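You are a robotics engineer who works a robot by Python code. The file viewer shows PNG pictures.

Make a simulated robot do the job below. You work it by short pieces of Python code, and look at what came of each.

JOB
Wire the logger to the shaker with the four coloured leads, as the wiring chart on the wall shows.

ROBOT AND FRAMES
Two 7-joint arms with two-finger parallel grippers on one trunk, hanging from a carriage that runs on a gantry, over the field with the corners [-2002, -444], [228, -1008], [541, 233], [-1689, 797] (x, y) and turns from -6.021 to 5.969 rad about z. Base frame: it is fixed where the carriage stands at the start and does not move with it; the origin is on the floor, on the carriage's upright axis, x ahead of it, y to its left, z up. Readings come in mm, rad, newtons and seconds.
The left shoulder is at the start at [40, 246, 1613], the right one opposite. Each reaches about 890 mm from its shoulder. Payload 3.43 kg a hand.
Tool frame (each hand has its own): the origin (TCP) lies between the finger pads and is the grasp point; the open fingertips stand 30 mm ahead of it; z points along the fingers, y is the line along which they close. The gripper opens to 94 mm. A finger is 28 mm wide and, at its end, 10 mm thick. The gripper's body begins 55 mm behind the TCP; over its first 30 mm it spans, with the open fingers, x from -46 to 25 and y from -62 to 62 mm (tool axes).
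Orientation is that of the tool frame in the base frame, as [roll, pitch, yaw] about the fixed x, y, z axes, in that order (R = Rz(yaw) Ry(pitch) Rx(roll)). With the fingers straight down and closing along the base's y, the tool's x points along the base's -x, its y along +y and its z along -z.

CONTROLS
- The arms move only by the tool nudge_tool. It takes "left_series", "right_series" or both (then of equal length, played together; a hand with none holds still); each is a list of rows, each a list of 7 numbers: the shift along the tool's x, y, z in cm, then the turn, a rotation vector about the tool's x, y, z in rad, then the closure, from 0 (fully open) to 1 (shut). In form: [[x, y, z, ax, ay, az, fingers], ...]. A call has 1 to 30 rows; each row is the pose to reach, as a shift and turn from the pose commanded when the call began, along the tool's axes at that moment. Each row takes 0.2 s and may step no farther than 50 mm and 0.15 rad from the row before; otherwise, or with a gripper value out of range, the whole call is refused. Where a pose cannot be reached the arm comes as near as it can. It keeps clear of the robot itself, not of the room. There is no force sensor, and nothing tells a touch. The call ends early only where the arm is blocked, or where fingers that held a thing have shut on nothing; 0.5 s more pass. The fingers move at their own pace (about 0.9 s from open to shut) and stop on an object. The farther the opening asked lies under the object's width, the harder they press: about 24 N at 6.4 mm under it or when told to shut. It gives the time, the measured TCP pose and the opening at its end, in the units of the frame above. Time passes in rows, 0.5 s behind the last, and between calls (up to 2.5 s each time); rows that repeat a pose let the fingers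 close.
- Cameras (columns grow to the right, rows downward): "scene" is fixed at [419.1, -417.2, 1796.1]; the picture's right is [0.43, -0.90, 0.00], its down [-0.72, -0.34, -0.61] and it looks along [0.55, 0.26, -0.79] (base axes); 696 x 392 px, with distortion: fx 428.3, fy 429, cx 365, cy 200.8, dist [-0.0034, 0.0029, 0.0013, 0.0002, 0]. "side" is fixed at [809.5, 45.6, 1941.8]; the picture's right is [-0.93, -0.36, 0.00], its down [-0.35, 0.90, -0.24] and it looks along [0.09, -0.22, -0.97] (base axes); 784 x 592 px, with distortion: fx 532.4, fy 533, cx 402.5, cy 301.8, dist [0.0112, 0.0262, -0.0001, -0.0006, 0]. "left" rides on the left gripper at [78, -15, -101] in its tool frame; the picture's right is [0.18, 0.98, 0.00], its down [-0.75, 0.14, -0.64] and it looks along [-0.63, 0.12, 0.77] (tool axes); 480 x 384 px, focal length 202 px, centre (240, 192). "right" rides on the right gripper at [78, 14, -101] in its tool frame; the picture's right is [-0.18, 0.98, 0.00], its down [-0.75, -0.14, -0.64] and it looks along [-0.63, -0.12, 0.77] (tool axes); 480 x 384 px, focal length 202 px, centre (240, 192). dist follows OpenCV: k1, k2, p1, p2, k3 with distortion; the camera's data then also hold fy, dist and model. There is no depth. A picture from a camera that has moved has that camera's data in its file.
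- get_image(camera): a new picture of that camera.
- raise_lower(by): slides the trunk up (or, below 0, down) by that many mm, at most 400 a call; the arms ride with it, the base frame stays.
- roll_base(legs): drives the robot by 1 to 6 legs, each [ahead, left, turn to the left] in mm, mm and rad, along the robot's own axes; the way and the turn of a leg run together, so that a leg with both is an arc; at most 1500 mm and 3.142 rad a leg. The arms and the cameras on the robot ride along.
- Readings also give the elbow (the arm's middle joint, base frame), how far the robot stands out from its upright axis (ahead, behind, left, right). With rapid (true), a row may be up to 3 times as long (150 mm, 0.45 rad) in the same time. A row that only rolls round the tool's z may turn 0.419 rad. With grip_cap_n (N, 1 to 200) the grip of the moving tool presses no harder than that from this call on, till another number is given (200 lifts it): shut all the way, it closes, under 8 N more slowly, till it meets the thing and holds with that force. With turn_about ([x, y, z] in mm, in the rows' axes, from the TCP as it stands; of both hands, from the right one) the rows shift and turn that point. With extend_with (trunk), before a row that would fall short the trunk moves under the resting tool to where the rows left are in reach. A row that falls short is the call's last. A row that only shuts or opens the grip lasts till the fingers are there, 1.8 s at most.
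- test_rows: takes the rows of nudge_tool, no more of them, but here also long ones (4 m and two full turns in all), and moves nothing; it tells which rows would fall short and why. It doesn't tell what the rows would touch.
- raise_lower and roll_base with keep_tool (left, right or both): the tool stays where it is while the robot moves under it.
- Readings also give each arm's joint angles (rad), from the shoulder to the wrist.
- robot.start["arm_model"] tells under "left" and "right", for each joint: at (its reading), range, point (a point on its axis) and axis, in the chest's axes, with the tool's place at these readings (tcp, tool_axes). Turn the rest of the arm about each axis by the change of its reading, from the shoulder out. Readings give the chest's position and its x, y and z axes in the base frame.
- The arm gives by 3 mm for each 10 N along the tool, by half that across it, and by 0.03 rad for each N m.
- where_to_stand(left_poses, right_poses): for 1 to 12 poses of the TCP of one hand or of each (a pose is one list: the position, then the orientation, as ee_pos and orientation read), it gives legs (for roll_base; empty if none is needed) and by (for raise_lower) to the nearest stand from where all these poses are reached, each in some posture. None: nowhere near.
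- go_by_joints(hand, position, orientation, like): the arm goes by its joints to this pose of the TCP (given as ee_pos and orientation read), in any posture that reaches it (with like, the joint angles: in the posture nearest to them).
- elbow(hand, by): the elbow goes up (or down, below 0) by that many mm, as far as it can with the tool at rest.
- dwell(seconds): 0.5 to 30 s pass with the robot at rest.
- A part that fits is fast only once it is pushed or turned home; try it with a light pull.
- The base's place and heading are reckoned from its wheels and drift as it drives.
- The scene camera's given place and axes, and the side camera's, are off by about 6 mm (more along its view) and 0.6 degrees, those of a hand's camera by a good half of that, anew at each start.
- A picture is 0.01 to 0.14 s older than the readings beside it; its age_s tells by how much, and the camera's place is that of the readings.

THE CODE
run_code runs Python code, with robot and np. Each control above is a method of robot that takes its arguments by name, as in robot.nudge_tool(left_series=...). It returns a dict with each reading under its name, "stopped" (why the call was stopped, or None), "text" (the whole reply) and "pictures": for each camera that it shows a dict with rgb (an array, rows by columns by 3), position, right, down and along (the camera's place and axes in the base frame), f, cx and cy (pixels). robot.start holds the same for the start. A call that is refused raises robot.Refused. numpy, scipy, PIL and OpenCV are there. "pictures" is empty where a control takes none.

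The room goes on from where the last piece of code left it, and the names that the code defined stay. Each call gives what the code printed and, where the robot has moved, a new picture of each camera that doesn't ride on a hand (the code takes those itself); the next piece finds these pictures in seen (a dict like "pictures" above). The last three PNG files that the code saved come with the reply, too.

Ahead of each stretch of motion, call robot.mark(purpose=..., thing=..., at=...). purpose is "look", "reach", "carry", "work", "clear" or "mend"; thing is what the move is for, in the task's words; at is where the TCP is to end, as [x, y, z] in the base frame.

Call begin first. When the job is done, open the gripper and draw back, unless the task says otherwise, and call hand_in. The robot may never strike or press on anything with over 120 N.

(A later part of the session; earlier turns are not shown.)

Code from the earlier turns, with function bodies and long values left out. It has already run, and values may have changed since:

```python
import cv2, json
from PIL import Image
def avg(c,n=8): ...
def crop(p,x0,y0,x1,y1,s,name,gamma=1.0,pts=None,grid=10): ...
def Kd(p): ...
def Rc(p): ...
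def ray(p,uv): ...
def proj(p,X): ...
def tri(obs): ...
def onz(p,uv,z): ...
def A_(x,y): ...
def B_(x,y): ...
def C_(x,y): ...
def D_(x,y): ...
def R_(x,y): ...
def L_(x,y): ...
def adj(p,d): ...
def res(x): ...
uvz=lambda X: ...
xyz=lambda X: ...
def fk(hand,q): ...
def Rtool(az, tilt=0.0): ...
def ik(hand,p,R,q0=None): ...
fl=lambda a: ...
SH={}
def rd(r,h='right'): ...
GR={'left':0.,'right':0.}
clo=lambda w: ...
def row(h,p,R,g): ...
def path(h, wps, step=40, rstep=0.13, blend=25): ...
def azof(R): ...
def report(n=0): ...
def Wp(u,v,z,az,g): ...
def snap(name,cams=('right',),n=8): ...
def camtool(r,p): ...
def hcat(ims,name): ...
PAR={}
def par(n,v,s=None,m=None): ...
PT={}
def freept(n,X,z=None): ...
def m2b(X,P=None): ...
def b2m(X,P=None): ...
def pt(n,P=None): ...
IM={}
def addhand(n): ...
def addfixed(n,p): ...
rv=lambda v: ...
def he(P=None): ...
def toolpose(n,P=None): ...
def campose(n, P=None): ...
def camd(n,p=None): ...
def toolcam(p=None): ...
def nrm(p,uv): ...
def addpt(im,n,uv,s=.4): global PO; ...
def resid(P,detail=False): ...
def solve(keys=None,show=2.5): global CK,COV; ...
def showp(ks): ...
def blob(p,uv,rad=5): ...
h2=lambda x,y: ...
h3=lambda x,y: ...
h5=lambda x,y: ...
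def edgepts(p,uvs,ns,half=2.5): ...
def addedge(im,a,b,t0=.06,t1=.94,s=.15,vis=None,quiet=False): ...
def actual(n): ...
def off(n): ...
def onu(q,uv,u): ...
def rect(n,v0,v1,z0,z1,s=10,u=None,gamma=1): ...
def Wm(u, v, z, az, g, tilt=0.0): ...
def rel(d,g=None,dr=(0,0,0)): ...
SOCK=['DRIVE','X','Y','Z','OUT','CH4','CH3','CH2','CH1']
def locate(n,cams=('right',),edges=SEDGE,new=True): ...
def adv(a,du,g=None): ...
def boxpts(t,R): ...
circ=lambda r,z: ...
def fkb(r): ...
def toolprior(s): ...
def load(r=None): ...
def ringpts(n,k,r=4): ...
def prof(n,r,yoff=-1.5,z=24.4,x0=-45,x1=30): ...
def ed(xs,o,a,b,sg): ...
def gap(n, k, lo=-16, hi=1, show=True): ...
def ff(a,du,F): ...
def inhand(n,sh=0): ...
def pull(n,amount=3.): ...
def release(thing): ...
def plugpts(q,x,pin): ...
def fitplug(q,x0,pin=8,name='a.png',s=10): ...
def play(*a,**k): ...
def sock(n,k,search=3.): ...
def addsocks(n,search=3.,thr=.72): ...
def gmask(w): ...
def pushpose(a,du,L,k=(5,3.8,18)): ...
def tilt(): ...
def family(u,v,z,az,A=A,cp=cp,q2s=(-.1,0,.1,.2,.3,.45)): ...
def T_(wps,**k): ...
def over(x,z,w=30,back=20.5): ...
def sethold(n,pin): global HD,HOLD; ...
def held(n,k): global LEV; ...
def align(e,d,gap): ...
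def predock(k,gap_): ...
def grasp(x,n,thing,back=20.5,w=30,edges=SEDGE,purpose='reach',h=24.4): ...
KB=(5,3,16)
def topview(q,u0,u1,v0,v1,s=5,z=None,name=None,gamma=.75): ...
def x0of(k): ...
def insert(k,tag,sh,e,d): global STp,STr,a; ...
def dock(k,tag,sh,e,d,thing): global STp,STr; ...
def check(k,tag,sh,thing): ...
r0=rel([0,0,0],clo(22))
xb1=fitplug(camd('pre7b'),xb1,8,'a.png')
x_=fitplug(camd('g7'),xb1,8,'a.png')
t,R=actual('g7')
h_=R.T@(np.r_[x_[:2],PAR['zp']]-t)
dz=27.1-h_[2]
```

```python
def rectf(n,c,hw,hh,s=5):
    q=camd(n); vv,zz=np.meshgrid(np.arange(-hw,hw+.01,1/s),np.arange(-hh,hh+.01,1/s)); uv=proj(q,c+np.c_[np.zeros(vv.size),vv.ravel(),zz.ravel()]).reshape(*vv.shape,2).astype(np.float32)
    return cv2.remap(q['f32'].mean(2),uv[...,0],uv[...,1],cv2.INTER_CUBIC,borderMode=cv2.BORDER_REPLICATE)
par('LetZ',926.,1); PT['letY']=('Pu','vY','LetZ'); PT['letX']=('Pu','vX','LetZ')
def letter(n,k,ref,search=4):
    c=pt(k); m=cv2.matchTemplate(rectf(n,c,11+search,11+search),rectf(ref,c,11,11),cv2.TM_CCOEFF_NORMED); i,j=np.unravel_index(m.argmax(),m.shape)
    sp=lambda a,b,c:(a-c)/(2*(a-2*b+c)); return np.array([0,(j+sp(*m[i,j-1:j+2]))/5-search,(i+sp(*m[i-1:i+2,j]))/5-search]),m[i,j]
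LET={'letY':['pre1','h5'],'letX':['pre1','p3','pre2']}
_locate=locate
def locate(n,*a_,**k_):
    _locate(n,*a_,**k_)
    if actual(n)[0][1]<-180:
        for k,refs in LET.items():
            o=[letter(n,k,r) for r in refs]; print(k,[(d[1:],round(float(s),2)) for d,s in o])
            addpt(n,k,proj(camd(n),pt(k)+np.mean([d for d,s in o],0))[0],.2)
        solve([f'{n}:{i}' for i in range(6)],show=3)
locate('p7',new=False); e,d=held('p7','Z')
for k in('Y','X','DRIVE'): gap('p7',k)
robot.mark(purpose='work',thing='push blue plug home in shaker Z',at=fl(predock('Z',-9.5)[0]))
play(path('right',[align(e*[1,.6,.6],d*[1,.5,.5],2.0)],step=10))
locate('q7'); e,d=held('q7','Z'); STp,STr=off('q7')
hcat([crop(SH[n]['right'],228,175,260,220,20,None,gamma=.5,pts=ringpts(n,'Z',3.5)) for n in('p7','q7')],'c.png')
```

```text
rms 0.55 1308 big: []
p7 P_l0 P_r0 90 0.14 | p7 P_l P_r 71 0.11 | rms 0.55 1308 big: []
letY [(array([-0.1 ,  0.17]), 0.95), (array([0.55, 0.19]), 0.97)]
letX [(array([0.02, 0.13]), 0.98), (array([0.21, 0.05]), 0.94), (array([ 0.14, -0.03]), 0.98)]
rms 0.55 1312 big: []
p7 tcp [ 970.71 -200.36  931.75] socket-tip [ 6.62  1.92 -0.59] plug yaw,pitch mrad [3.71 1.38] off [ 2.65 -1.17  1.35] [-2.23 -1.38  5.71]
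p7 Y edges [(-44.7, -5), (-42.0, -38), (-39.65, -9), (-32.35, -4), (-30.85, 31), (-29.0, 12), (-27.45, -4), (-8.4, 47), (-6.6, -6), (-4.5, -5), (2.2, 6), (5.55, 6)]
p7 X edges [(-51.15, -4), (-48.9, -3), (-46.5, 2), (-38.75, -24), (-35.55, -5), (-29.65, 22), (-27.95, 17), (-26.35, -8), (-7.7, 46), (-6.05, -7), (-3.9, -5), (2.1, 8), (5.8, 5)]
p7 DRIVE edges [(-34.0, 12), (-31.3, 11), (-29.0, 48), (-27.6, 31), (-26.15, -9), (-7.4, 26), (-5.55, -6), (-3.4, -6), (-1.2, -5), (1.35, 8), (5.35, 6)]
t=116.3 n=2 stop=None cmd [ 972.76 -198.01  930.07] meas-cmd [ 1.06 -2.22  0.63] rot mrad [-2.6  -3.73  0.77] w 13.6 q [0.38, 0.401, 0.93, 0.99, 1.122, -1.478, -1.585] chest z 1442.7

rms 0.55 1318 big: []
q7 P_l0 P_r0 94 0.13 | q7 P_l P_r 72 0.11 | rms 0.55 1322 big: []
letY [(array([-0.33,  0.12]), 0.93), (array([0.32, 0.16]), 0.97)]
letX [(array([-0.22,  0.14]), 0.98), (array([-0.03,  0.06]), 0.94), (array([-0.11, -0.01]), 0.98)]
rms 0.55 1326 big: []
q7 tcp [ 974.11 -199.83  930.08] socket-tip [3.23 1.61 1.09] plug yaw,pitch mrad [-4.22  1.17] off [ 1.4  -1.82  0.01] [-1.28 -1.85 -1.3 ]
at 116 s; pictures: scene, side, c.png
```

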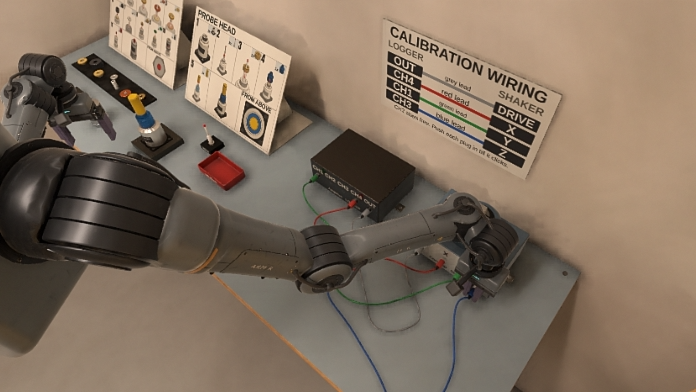

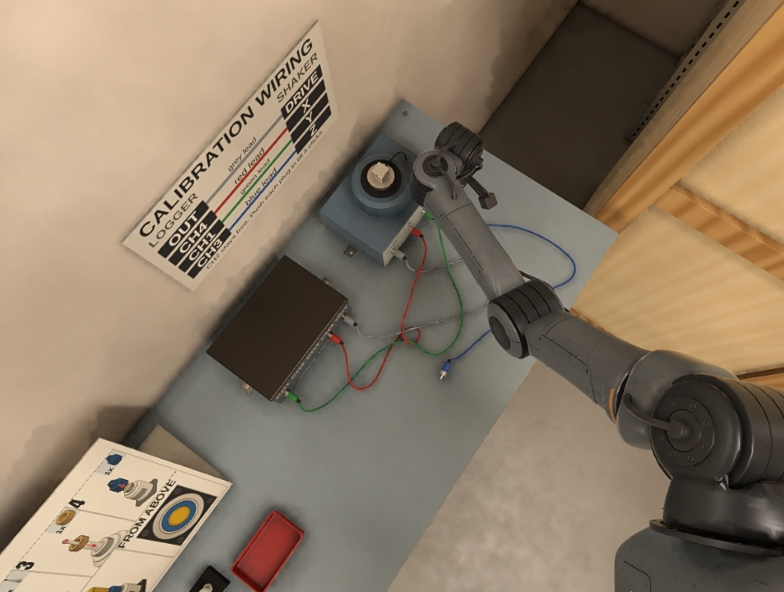

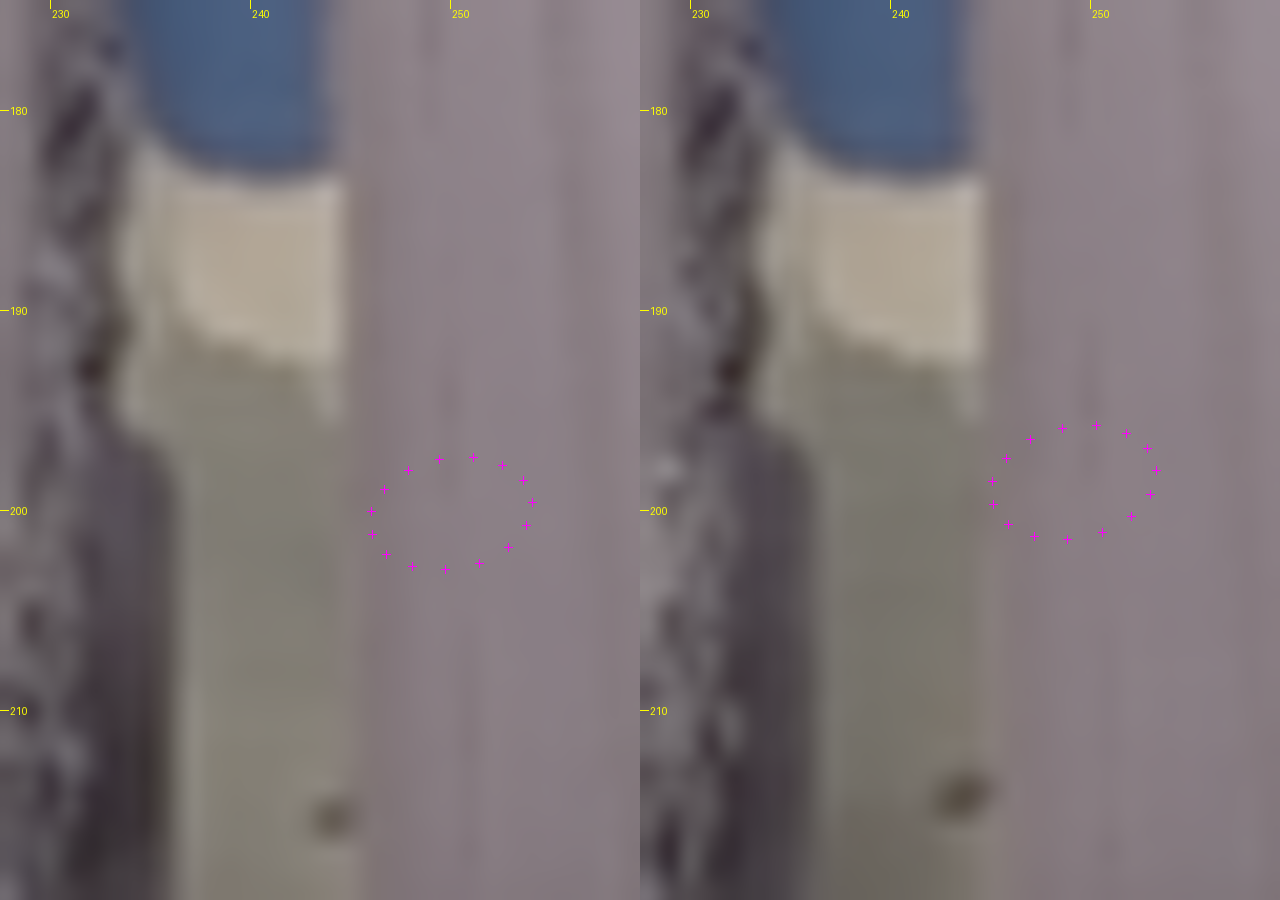

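```python
play([align(e*[1,.95,.7],d*[1,.5,.5],1.5)])
locate('r7'); e,d=held('r7','Z'); STp,STr=off('r7')
crop(SH['r7']['right'],228,175,260,220,20,'a.png',gamma=.5,pts=ringpts('r7','Z',3.5))
if abs(e[1:]).max()<1.0:
    a=align(e*[1,.8,.6],d*[1,.5,.5],0)
    play([pushpose(a,0,0),pushpose(a,3.4,0)]); load()
    locate('i7'); e,d=held('i7','Z'); inhand('i7',1.5); gap('i7','Z')
```

```text
t=116.8 n=1 stop=None cmd [ 974.51 -196.52  930.85] meas-cmd [ 1.37 -1.65 -0.85] rot mrad [-2.6  -4.31 -0.29] w 13.6 q [0.384, 0.4, 0.923, 0.99, 1.124, -1.477, -1.581] chest z 1442.7

rms 0.54 1332 big: []
r7 P_l0 P_r0 92 0.13 | r7 P_l P_r 73 0.11 | rms 0.54 1336 big: []
letY [(array([-0.24,  0.13]), 0.89), (array([0.4 , 0.18]), 0.95)]
letX [(array([-0.08,  0.12]), 0.98), (array([0.1 , 0.04]), 0.93), (array([ 0.03, -0.02]), 0.98)]
rms 0.54 1340 big: []
r7 tcp [ 975.94 -196.86  930.09] socket-tip [ 1.38 -1.37  1.06] plug yaw,pitch mrad [-3.43  1.82] off [ 1.49 -0.35 -0.76] [-1.81 -3.09 -1.55]
at 117 s; pictures: scene, side, a.png
```

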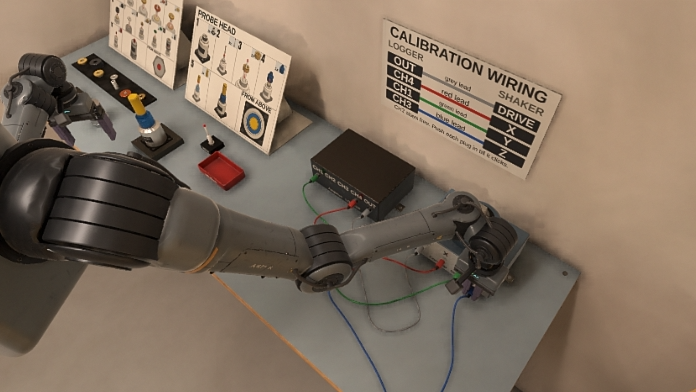

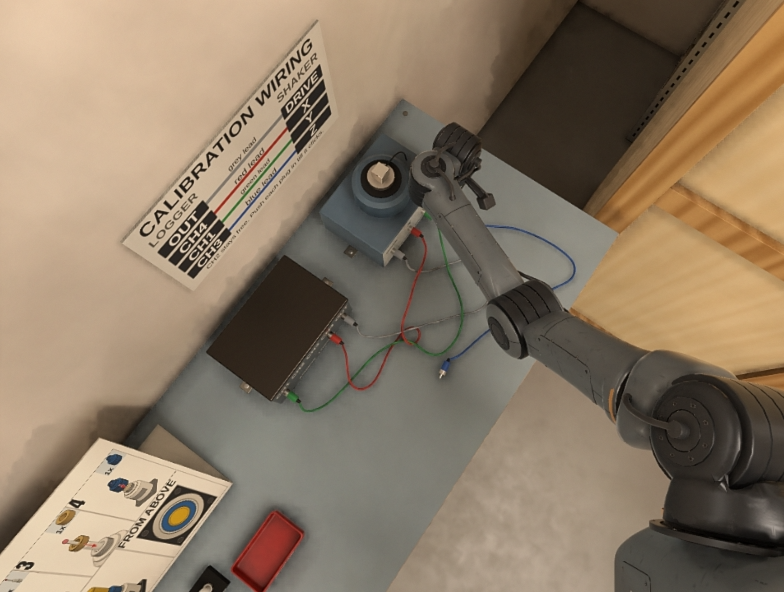

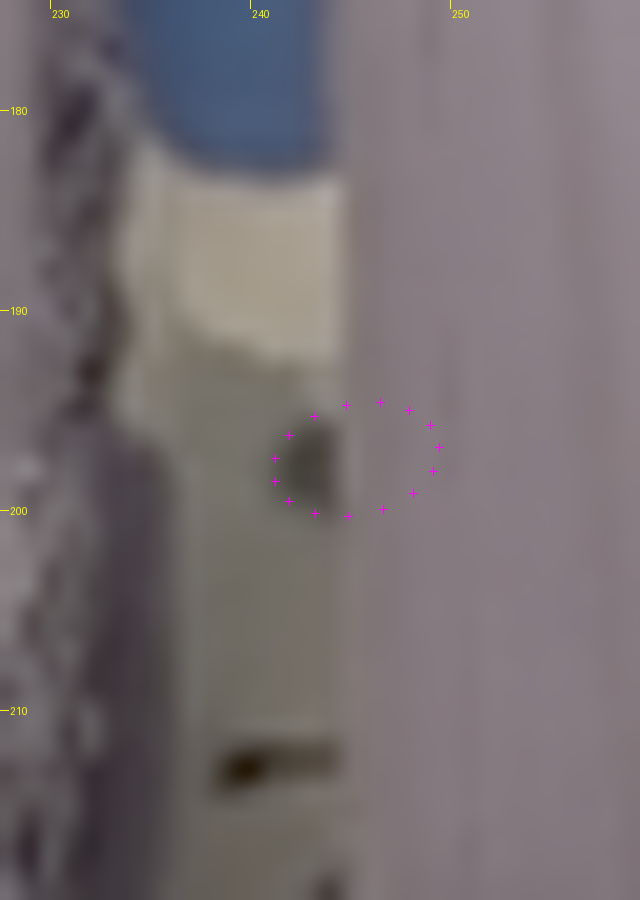

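```python
a=rel([1.4,-1.0,.65]); STp=np.array([1.5,-.7,-.2]); STr=np.array([-1.5,-2.3,0])
play([pushpose(a,-.7,0),pushpose(a,1,0),pushpose(a,3.4,0)]); load()
locate('i7'); e,d=held('i7','Z'); inhand('i7',1.5); gap('i7','Z')
crop(SH['i7']['right'],228,175,260,220,20,'a.png',gamma=.5,pts=ringpts('i7','Z',3.5))
```

```text
t=117.7 n=3 stop=None cmd [ 979.31 -197.52  931.5 ] meas-cmd [-0.13 -1.88 -0.1 ] rot mrad [-3.59 -0.31 -3.28] w 13.5 q [0.398, 0.41, 0.925, 0.967, 1.112, -1.466, -1.569] chest z 1442.7
chest shift [-0.66  0.56 -0.5 ] tilt mrad [0.36 0.2 ]

rms 0.54 1346 big: []
i7 P_l0 P_r0 96 0.16 | i7 P_l P_r 75 0.11 | rms 0.54 1350 big: []
letY [(array([-0.42,  0.05]), 0.91), (array([0.21, 0.08]), 0.95)]
letX [(array([-0.27,  0.12]), 0.98), (array([-0.08,  0.04]), 0.93), (array([-0.16, -0.02]), 0.98)]
rms 0.54 1354 big: []
i7 tcp [ 979.43 -198.63  930.67] socket-tip [-2.04  0.57  0.56] plug yaw,pitch mrad [-7.51 -0.99] off [ 0.18 -1.11 -0.82] [-3.68 -0.27 -5.63]
i7 in hand [-18.81  -9.96   9.35]
i7 Z edges [(-47.65, -14), (-44.3, -6), (-41.35, -16), (-38.45, 18), (-35.7, -5), (-16.35, 37), (-7.3, -30), (-4.8, -5), (-2.95, 5)]
at 118 s; pictures: scene, side, a.png
```

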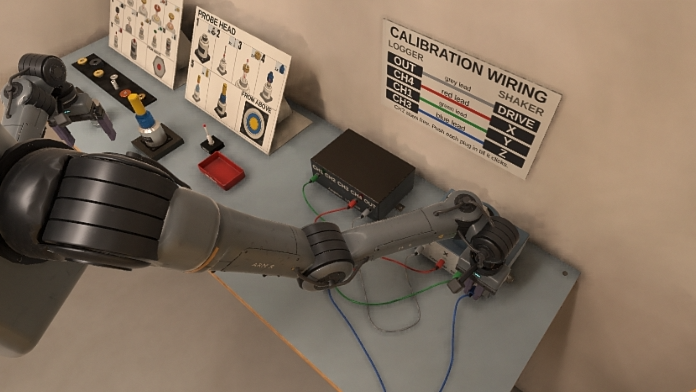

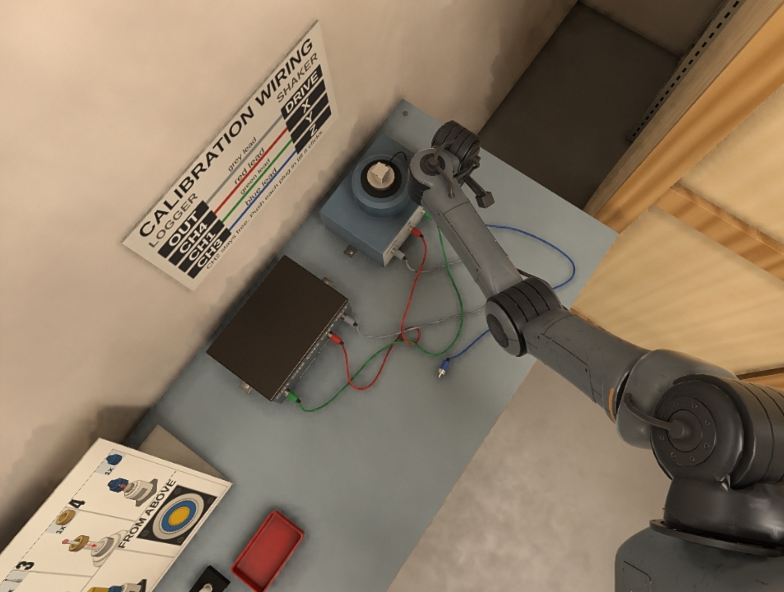

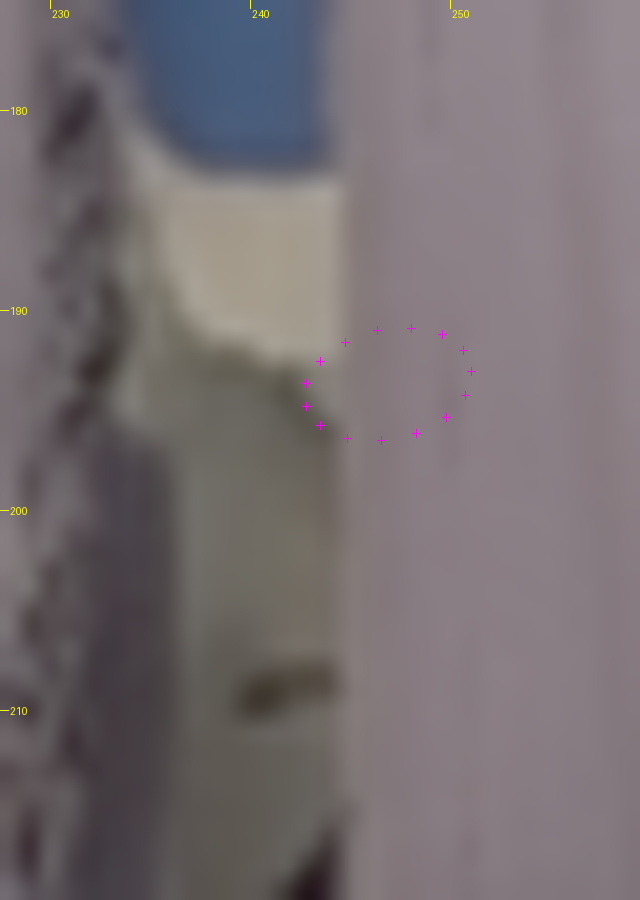

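```python
k='Z'; a=(a[0]+xyz([.3,.35,.1]),a[1],a[2])
play([pushpose(a,5.3,.25,KB)]); load(); locate('j7'); e,d=held('j7',k); inhand('j7',1.5); gap('j7',k)
if e[0]<-3.2:
    play([pushpose(a,*v,KB) for v in[(7.5,.7),(10.1,1.),(10.1,1.4)]]); load()
    n='hh7'; locate(n); e,d=held(n,k); inhand(n,1.5); gap(n,k); gap(n,'Y'); gap(n,'X')
    crop(SH[n]['right'],200,110,420,230,6,'c.png',gamma=.7)
```

```text
t=118.2 n=1 stop=None cmd [ 982.76 -197.17  932.35] meas-cmd [-3.05 -1.06 -1.05] rot mrad [-3.57  7.69 -4.28] w 13.5 q [0.407, 0.415, 0.92, 0.953, 1.107, -1.463, -1.562] chest z 1443.5
chest shift [-1.33 -0.85  0.3 ] tilt mrad [0.75 0.29]

rms 0.54 1360 big: []
j7 P_l0 P_r0 95 0.13 | j7 P_l P_r 76 0.11 | rms 0.54 1364 big: []
letY [(array([-0.23,  0.04]), 0.9), (array([0.4 , 0.07]), 0.95)]
letX [(array([-0.03,  0.12]), 0.98), (array([0.16, 0.04]), 0.93), (array([ 0.09, -0.02]), 0.98)]
rms 0.54 1368 big: []
j7 tcp [ 981.44 -198.6   930.72] socket-tip [-3.96  0.5   0.61] plug yaw,pitch mrad [-6.95 -4.15] off [-1.26 -1.43 -1.63] [-3.02  6.89 -5.07]
j7 in hand [-18.85  -9.93   9.35]
j7 Z edges [(-45.65, -14), (-43.15, -5), (-41.65, -6), (-39.4, -13), (-36.5, 17), (-33.75, -5), (-14.45, 33), (-5.4, -37), (-2.95, 6)]
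t=119.1 n=3 stop=None cmd [ 993.31 -197.17  935.8 ] meas-cmd [-7.36 -1.24 -4.5 ] rot mrad [-1.53 22.09 -5.3 ] w 13.5 q [0.431, 0.426, 0.927, 0.925, 1.084, -1.445, -1.546] chest z 1442.9
chest shift [-2.14  0.29 -0.3 ] tilt mrad [2.13 0.13]

rms 0.54 1374 big: []
hh7 P_l0 P_r0 91 0.15 | hh7 P_l P_r 135 0.11 | rms 0.54 1378 big: []
letY [(array([-0.06,  0.05]), 0.9), (array([0.58, 0.09]), 0.95)]
letX [(array([0.17, 0.09]), 0.98), (array([0.35, 0.01]), 0.94), (array([ 0.28, -0.05]), 0.98)]
rms 0.54 1382 big: []
hh7 tcp [ 987.07 -198.6   931.06] socket-tip [-9.66  0.47  0.19] plug yaw,pitch mrad [-6.34 -1.59] off [-6.17 -1.43 -4.74] [-2.54 22.72 -4.49]
hh7 in hand [-18.66  -9.94   9.36]
hh7 Z edges [(-40.0, -12), (-36.6, -7), (-33.65, -10), (-30.65, 17), (-28.2, -6), (-8.45, 29), (0.45, -20)]
hh7 Y edges [(-53.7, -5), (-40.8, -41), (-39.0, -7), (-37.95, 3), (-30.4, 25), (-28.8, 15), (-27.35, -9), (-8.1, 43), (-6.25, -5), (-3.55, -5), (-0.4, -8), (1.45, 11)]
hh7 X edges [(-49.9, -6), (-48.5, -1), (-46.65, -1), (-44.65, 3), (-38.15, -28), (-34.95, -4), (-29.25, 22), (-27.85, 21), (-26.3, -8), (-7.55, 48), (-6.1, -8), (-3.3, -6), (1.1, 8), (5.55, 7)]
at 119 s; pictures: scene, side, c.png
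```

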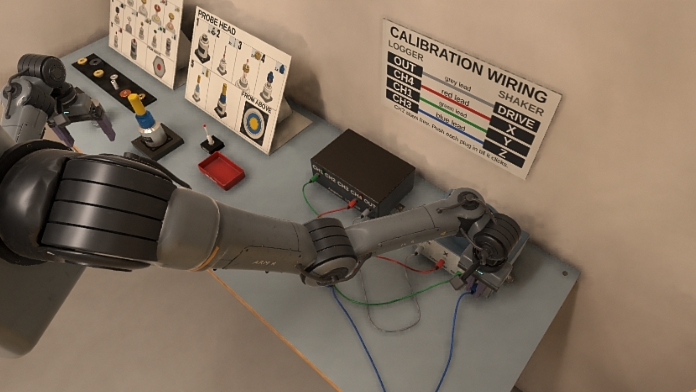

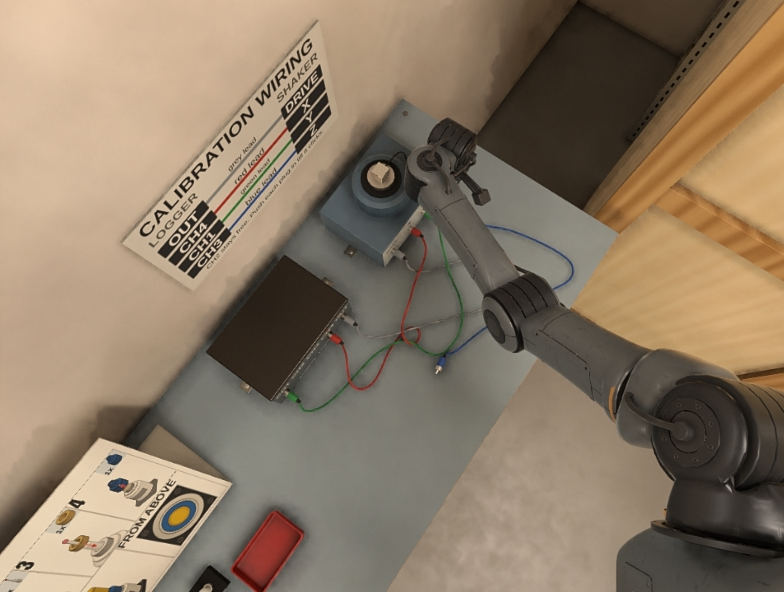

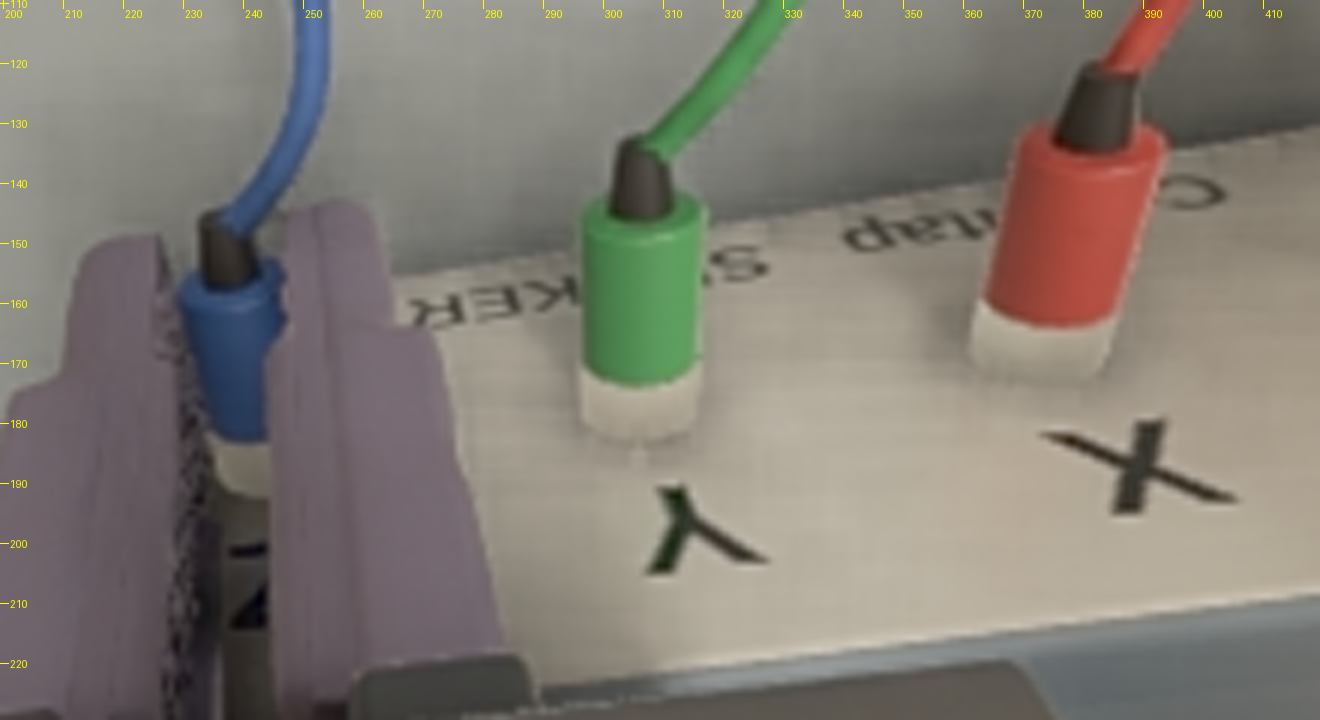

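```python
STp=np.array([1.1,-.9,-.4]); STr=np.array([-2,-1.5,0])
check('Z','7',1.5,'blue plug in Z')
topview(camd('side',SH['t7']['side']),740,860,0,150,s=8,name='a.png');
```

```text
hh7 tcp [ 987.07 -198.6   931.06] socket-tip [-9.66  0.47  0.19] plug yaw,pitch mrad [-6.34 -1.59] off [-6.17 -1.43 -4.74] [-2.54 22.72 -4.49]
t=120.3 n=3 stop=None cmd [ 983.03 -197.17  930.26] meas-cmd [ 2.99 -1.12  1.14] rot mrad [-5.58 -7.74  1.75] w 13.5 q [0.415, 0.417, 0.925, 0.941, 1.087, -1.45, -1.55] chest z 1443.6
chest shift [-0.75  0.12  0.4 ] tilt mrad [-0.73  0.43]

rms 0.54 1388 big: []
t7 P_l0 P_r0 96 0.13 | t7 P_l P_r 135 0.11 | rms 0.54 1392 big: []
letY [(array([0.06, 0.05]), 0.9), (array([0.69, 0.07]), 0.95)]
letX [(array([0.25, 0.11]), 0.98), (array([0.43, 0.03]), 0.94), (array([ 0.36, -0.04]), 0.98)]
rms 0.54 1396 big: []
t7 tcp [ 987.25 -198.51  931.08] socket-tip [-9.83  0.34  0.17] plug yaw,pitch mrad [-1.56 -1.81] off [ 4.28 -1.34  0.83] [-6.17 -7.87  0.34]
t7 Z edges [(-39.95, -12), (-37.35, -5), (-35.7, -7), (-33.4, -11), (-30.45, 18), (-27.6, -7), (-8.25, 31), (0.65, -21)]
t7 in hand [-18.65  -9.94   9.31]
at 120 s; pictures: scene, side, a.png
```

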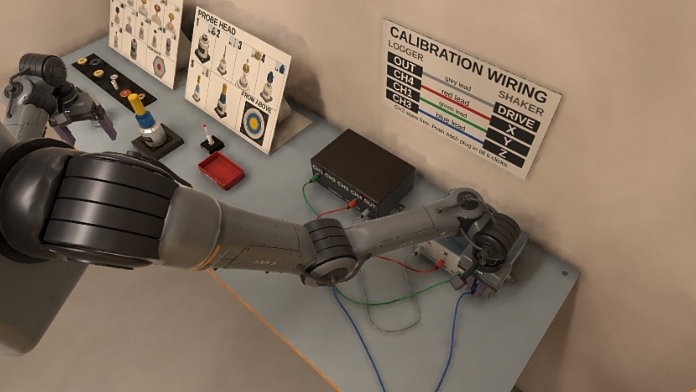

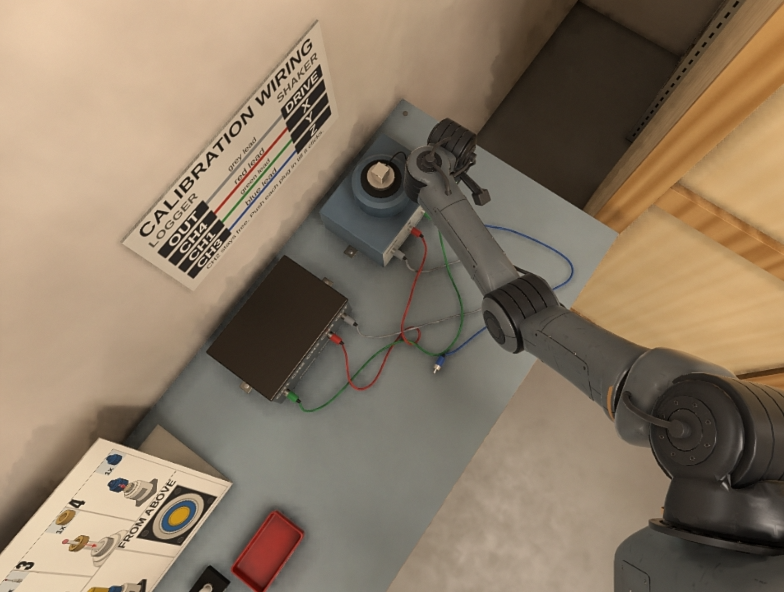

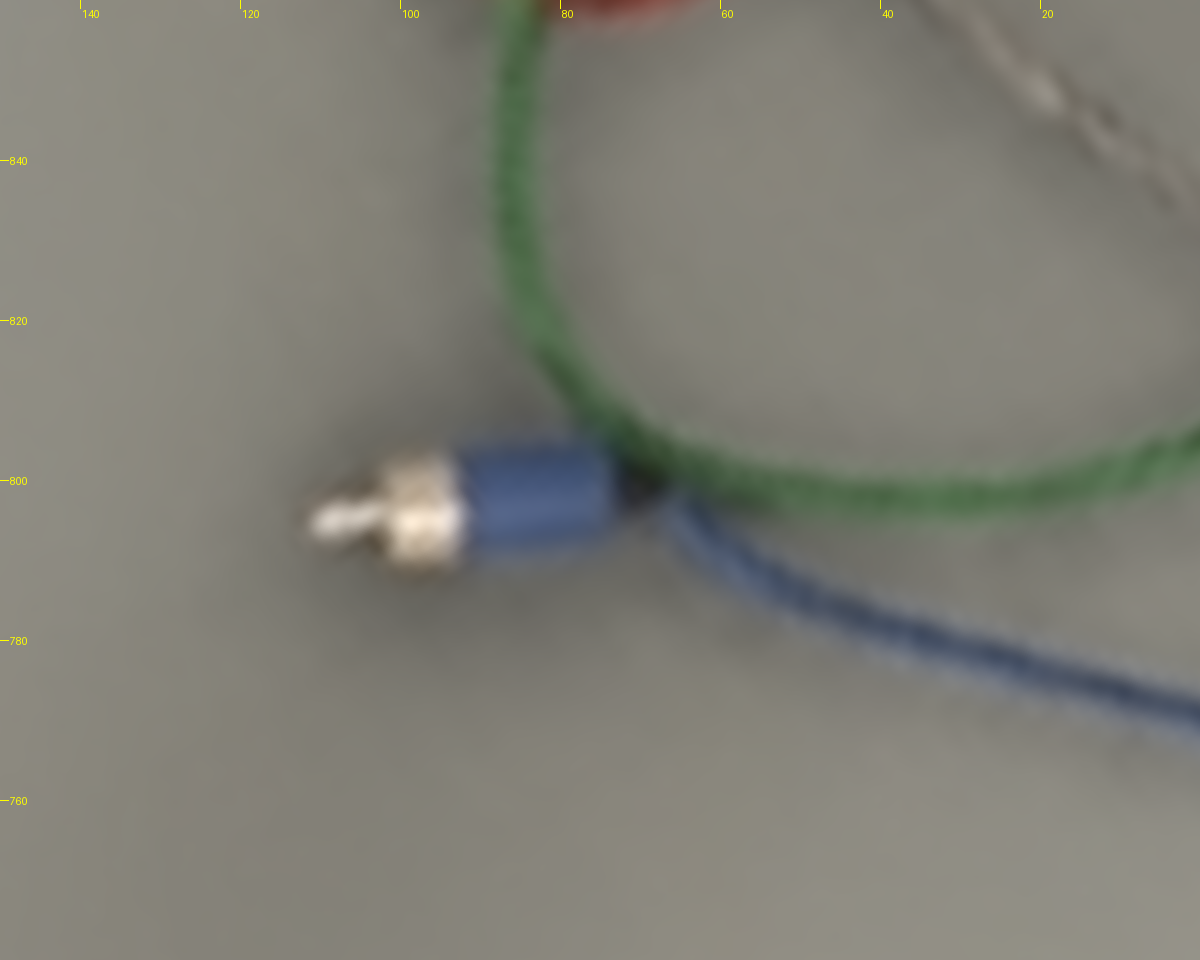

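```python
s=snap('z8',('side','scene'))
print(s.keys(), s['side'].keys())
print([k for k in IM if 'side' in k or 'scene' in k])
```

```text
dict_keys(['r', 'cmd', 'side', 'scene']) dict_keys(['position', 'right', 'down', 'along', 'f', 'cx', 'cy', 'fy', 'dist', 'model', 'age_s', 'rgb', 'f32'])
['scene', 'side']
at 120 s; pictures: none, as the robot has not moved
```

```python
q=camd('side',SH['z8']['side'])
topview(q,700,1030,-80,330,s=2.5,name='a.png')
topview(q,750,880,10,170,s=6,name='b.png')
topview(camd('scene',SH['z8']['scene']),750,880,10,170,s=6,name='c.png')
```

```text
at 120 s; pictures: a.png, b.png, c.png
```

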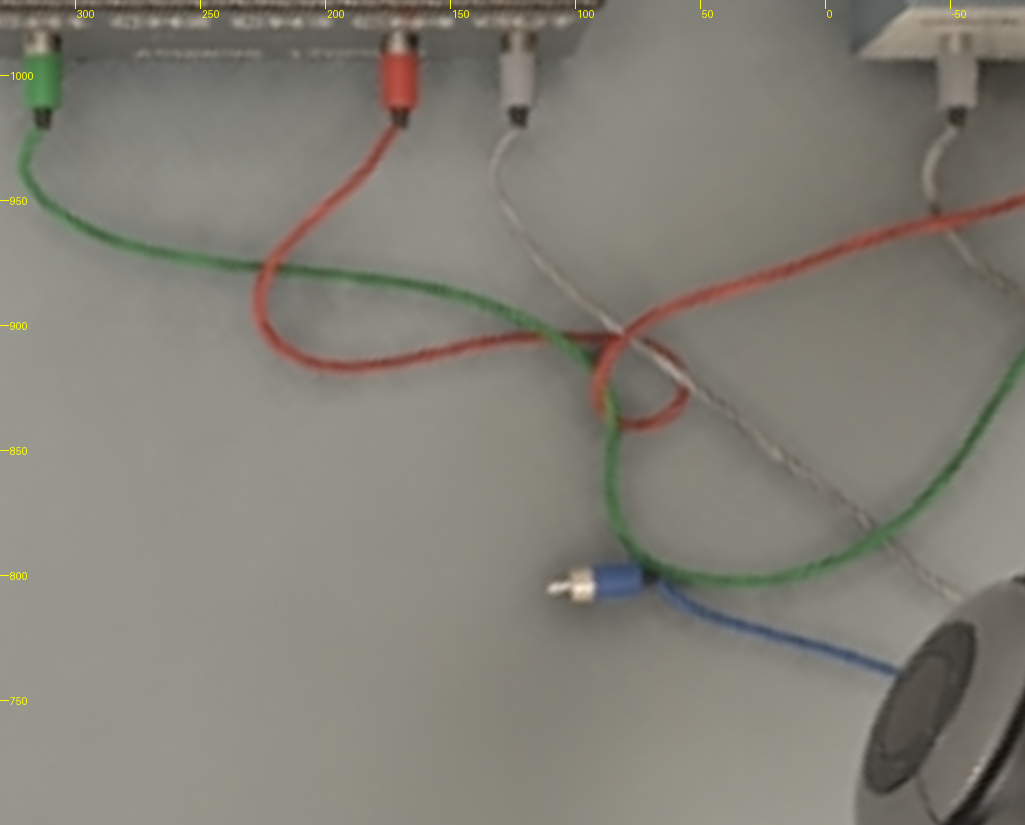

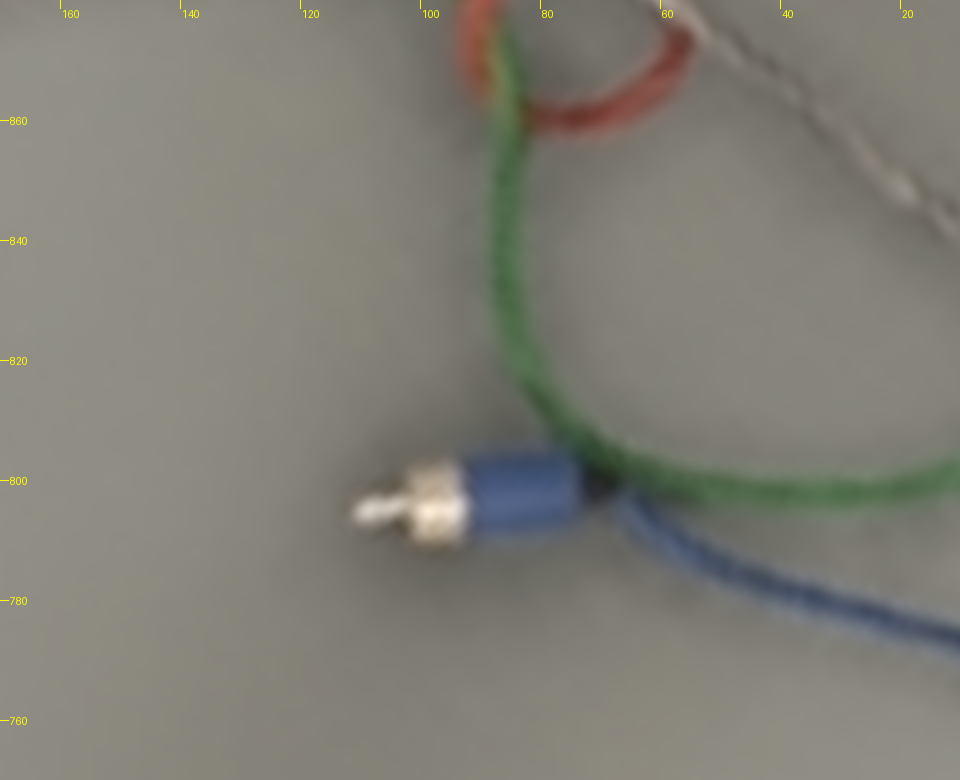

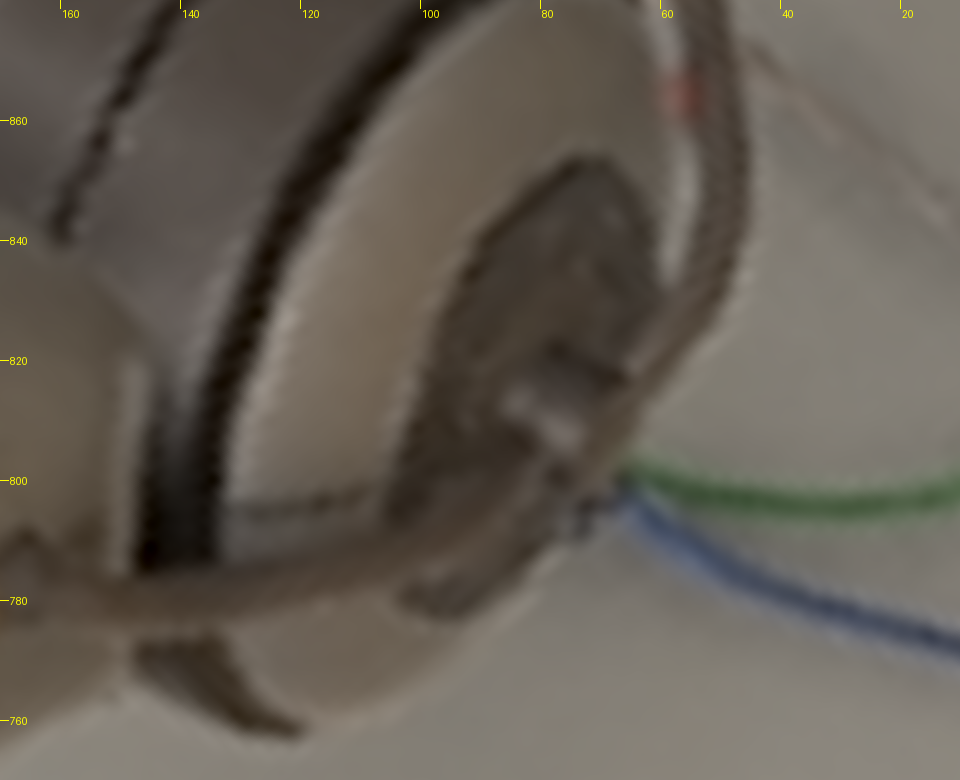

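```python
release('blue plug in Z'); SOCK.remove('Z')
x=np.array([796.,102.,97.])
OFFp=np.array([.6,.9,.4]); OFFr=np.array([1,1.5,1])/1000
robot.mark(purpose='reach',thing='free plug of the blue lead',at=fl(over(x,PAR['zp']+27.2,22)[0]))
play(path('right',[rel([-3,0,22]),Wm(900,-110,950,30,clo(24)),over(x,915,22)],step=40,rstep=.145,blend=11))
locate('o8',('right','side','scene'))
x=fitplug(camd('o8'),x,8,'a.png')
topview(camd('o8'),750,880,10,170,s=6,z=862.3,name='b.png')
Image.fromarray(SH['o8']['right']['rgb']).resize((960,768),Image.BICUBIC).save('c.png')
print(actual('o8')[0],off('o8'))
```

```text
t=121.0 n=1 stop=None cmd [ 984.53 -197.17  930.86] meas-cmd [ 0.75  0.56 -0.26] rot mrad [-0.58 -3.74 -0.28] w 30.6 q [0.417, 0.421, 0.918, 0.935, 1.093, -1.461, -1.55] chest z 1442.7
t=124.6 n=14 stop=None cmd [797.87  80.69 914.6 ] meas-cmd [-3.6   1.16  1.1 ] rot mrad [-1.91  0.54  4.05] w 21.3 q [-0.351, 0.002, 0.185, 1.969, 0.86, -1.655, -2.21] chest z 1442.7
CH3 0.8 [1.47 0.17] | 
rms 0.54 1404 big: []
o8 Q_l0 Q_r0 71 0.07 | rms 0.54 1406 big: []
plug collar [798.87 102.09] az 91.3 n 46 rms 0.39
[795.95  81.4  914.62] (array([-1.95,  0.65,  0.02]), array([-3.04,  1.52,  3.17]))
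at 125 s; pictures: scene, side, a.png, b.png, c.png
```

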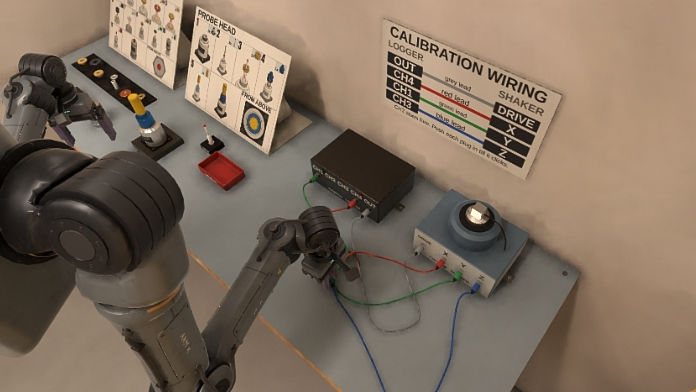

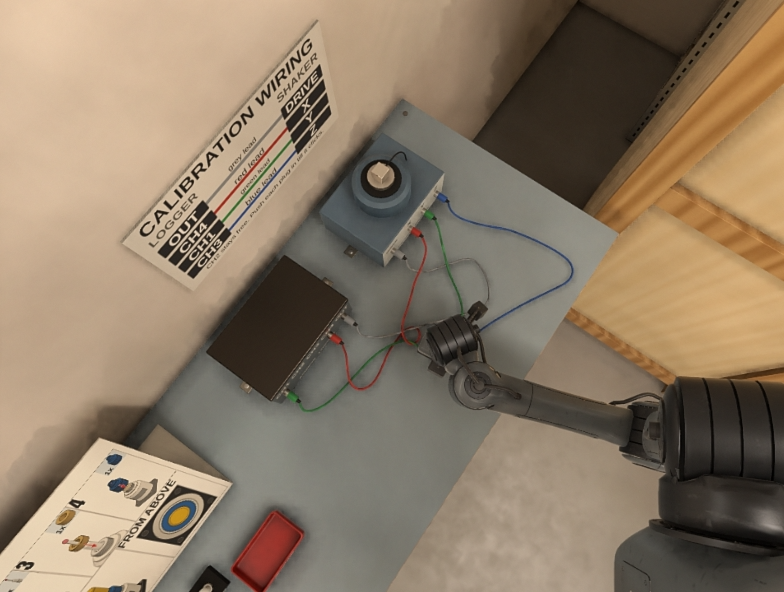

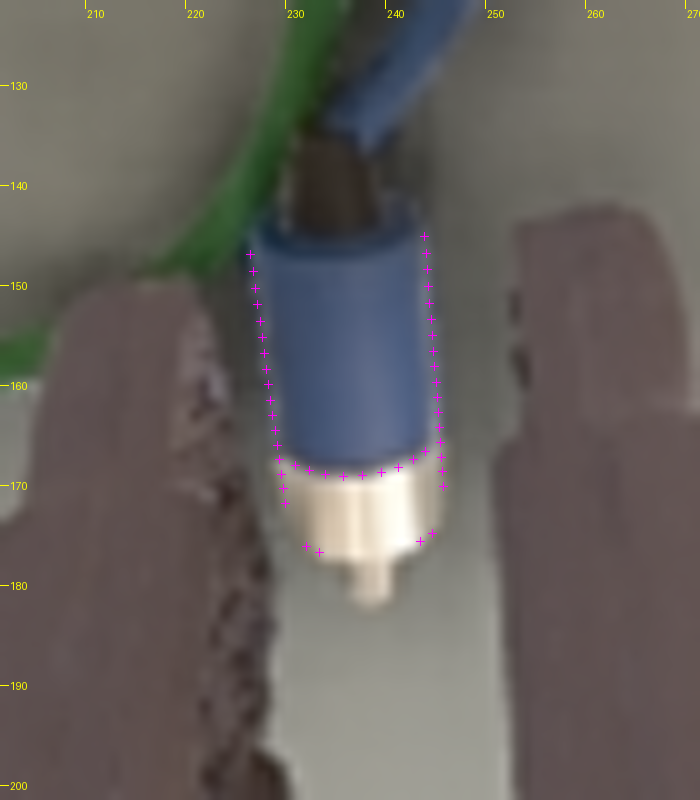

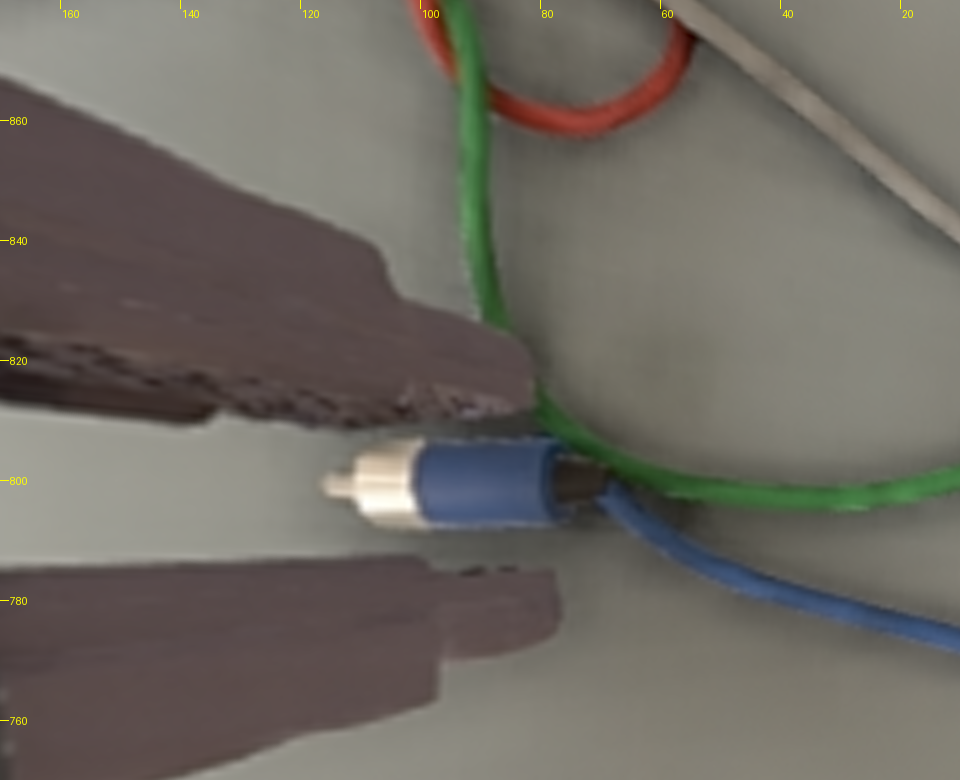

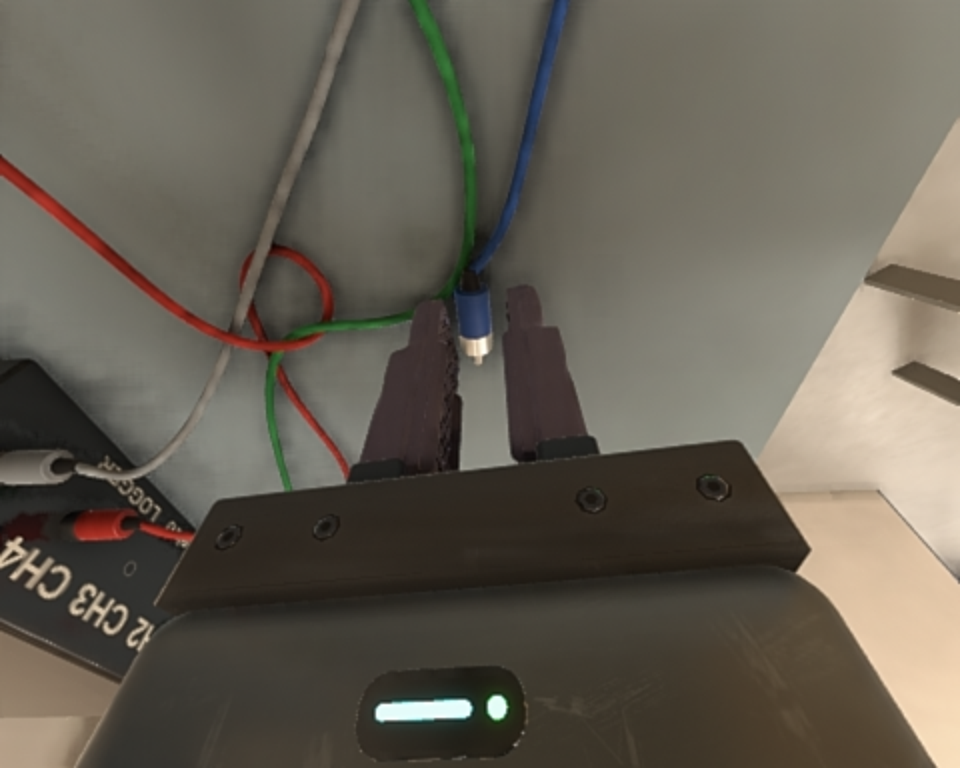

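```python
OFFp=np.array([-.6,.7,.2]); OFFr=np.array([-1,1.5,2])/1000
a=over(x,PAR['zp']+27.2,22)
robot.mark(purpose='reach',thing='free plug of the blue lead',at=fl(a[0]))
play(path('right',[a],step=12))
locate('d8'); print(actual('d8')[0],off('d8'),'h',actual('d8')[0][2]-PAR['zp']); load()
crop(SH['d8']['right'],190,110,290,200,10,'a.png',gamma=.7)
```

```text
t=125.9 n=4 stop=None cmd [799.93  80.84 894.2 ] meas-cmd [1.14 1.49 0.3 ] rot mrad [0.91 5.14 7.  ] w 21.3 q [-0.304, -0.061, 0.237, 1.892, 0.873, -1.59, -2.197] chest z 1442.8

rms 0.54 1412 big: []
d8 Q_l0 Q_r0 57 0.06 | rms 0.54 1414 big: []
[800.89  82.71 894.04] (array([ 0.94,  1.82, -0.17]), array([-0.75,  3.89,  6.54])) h 26.832313953969333
chest shift [-0.42  1.65 -0.4 ] tilt mrad [0. 0.]
at 126 s; pictures: scene, side, a.png
```

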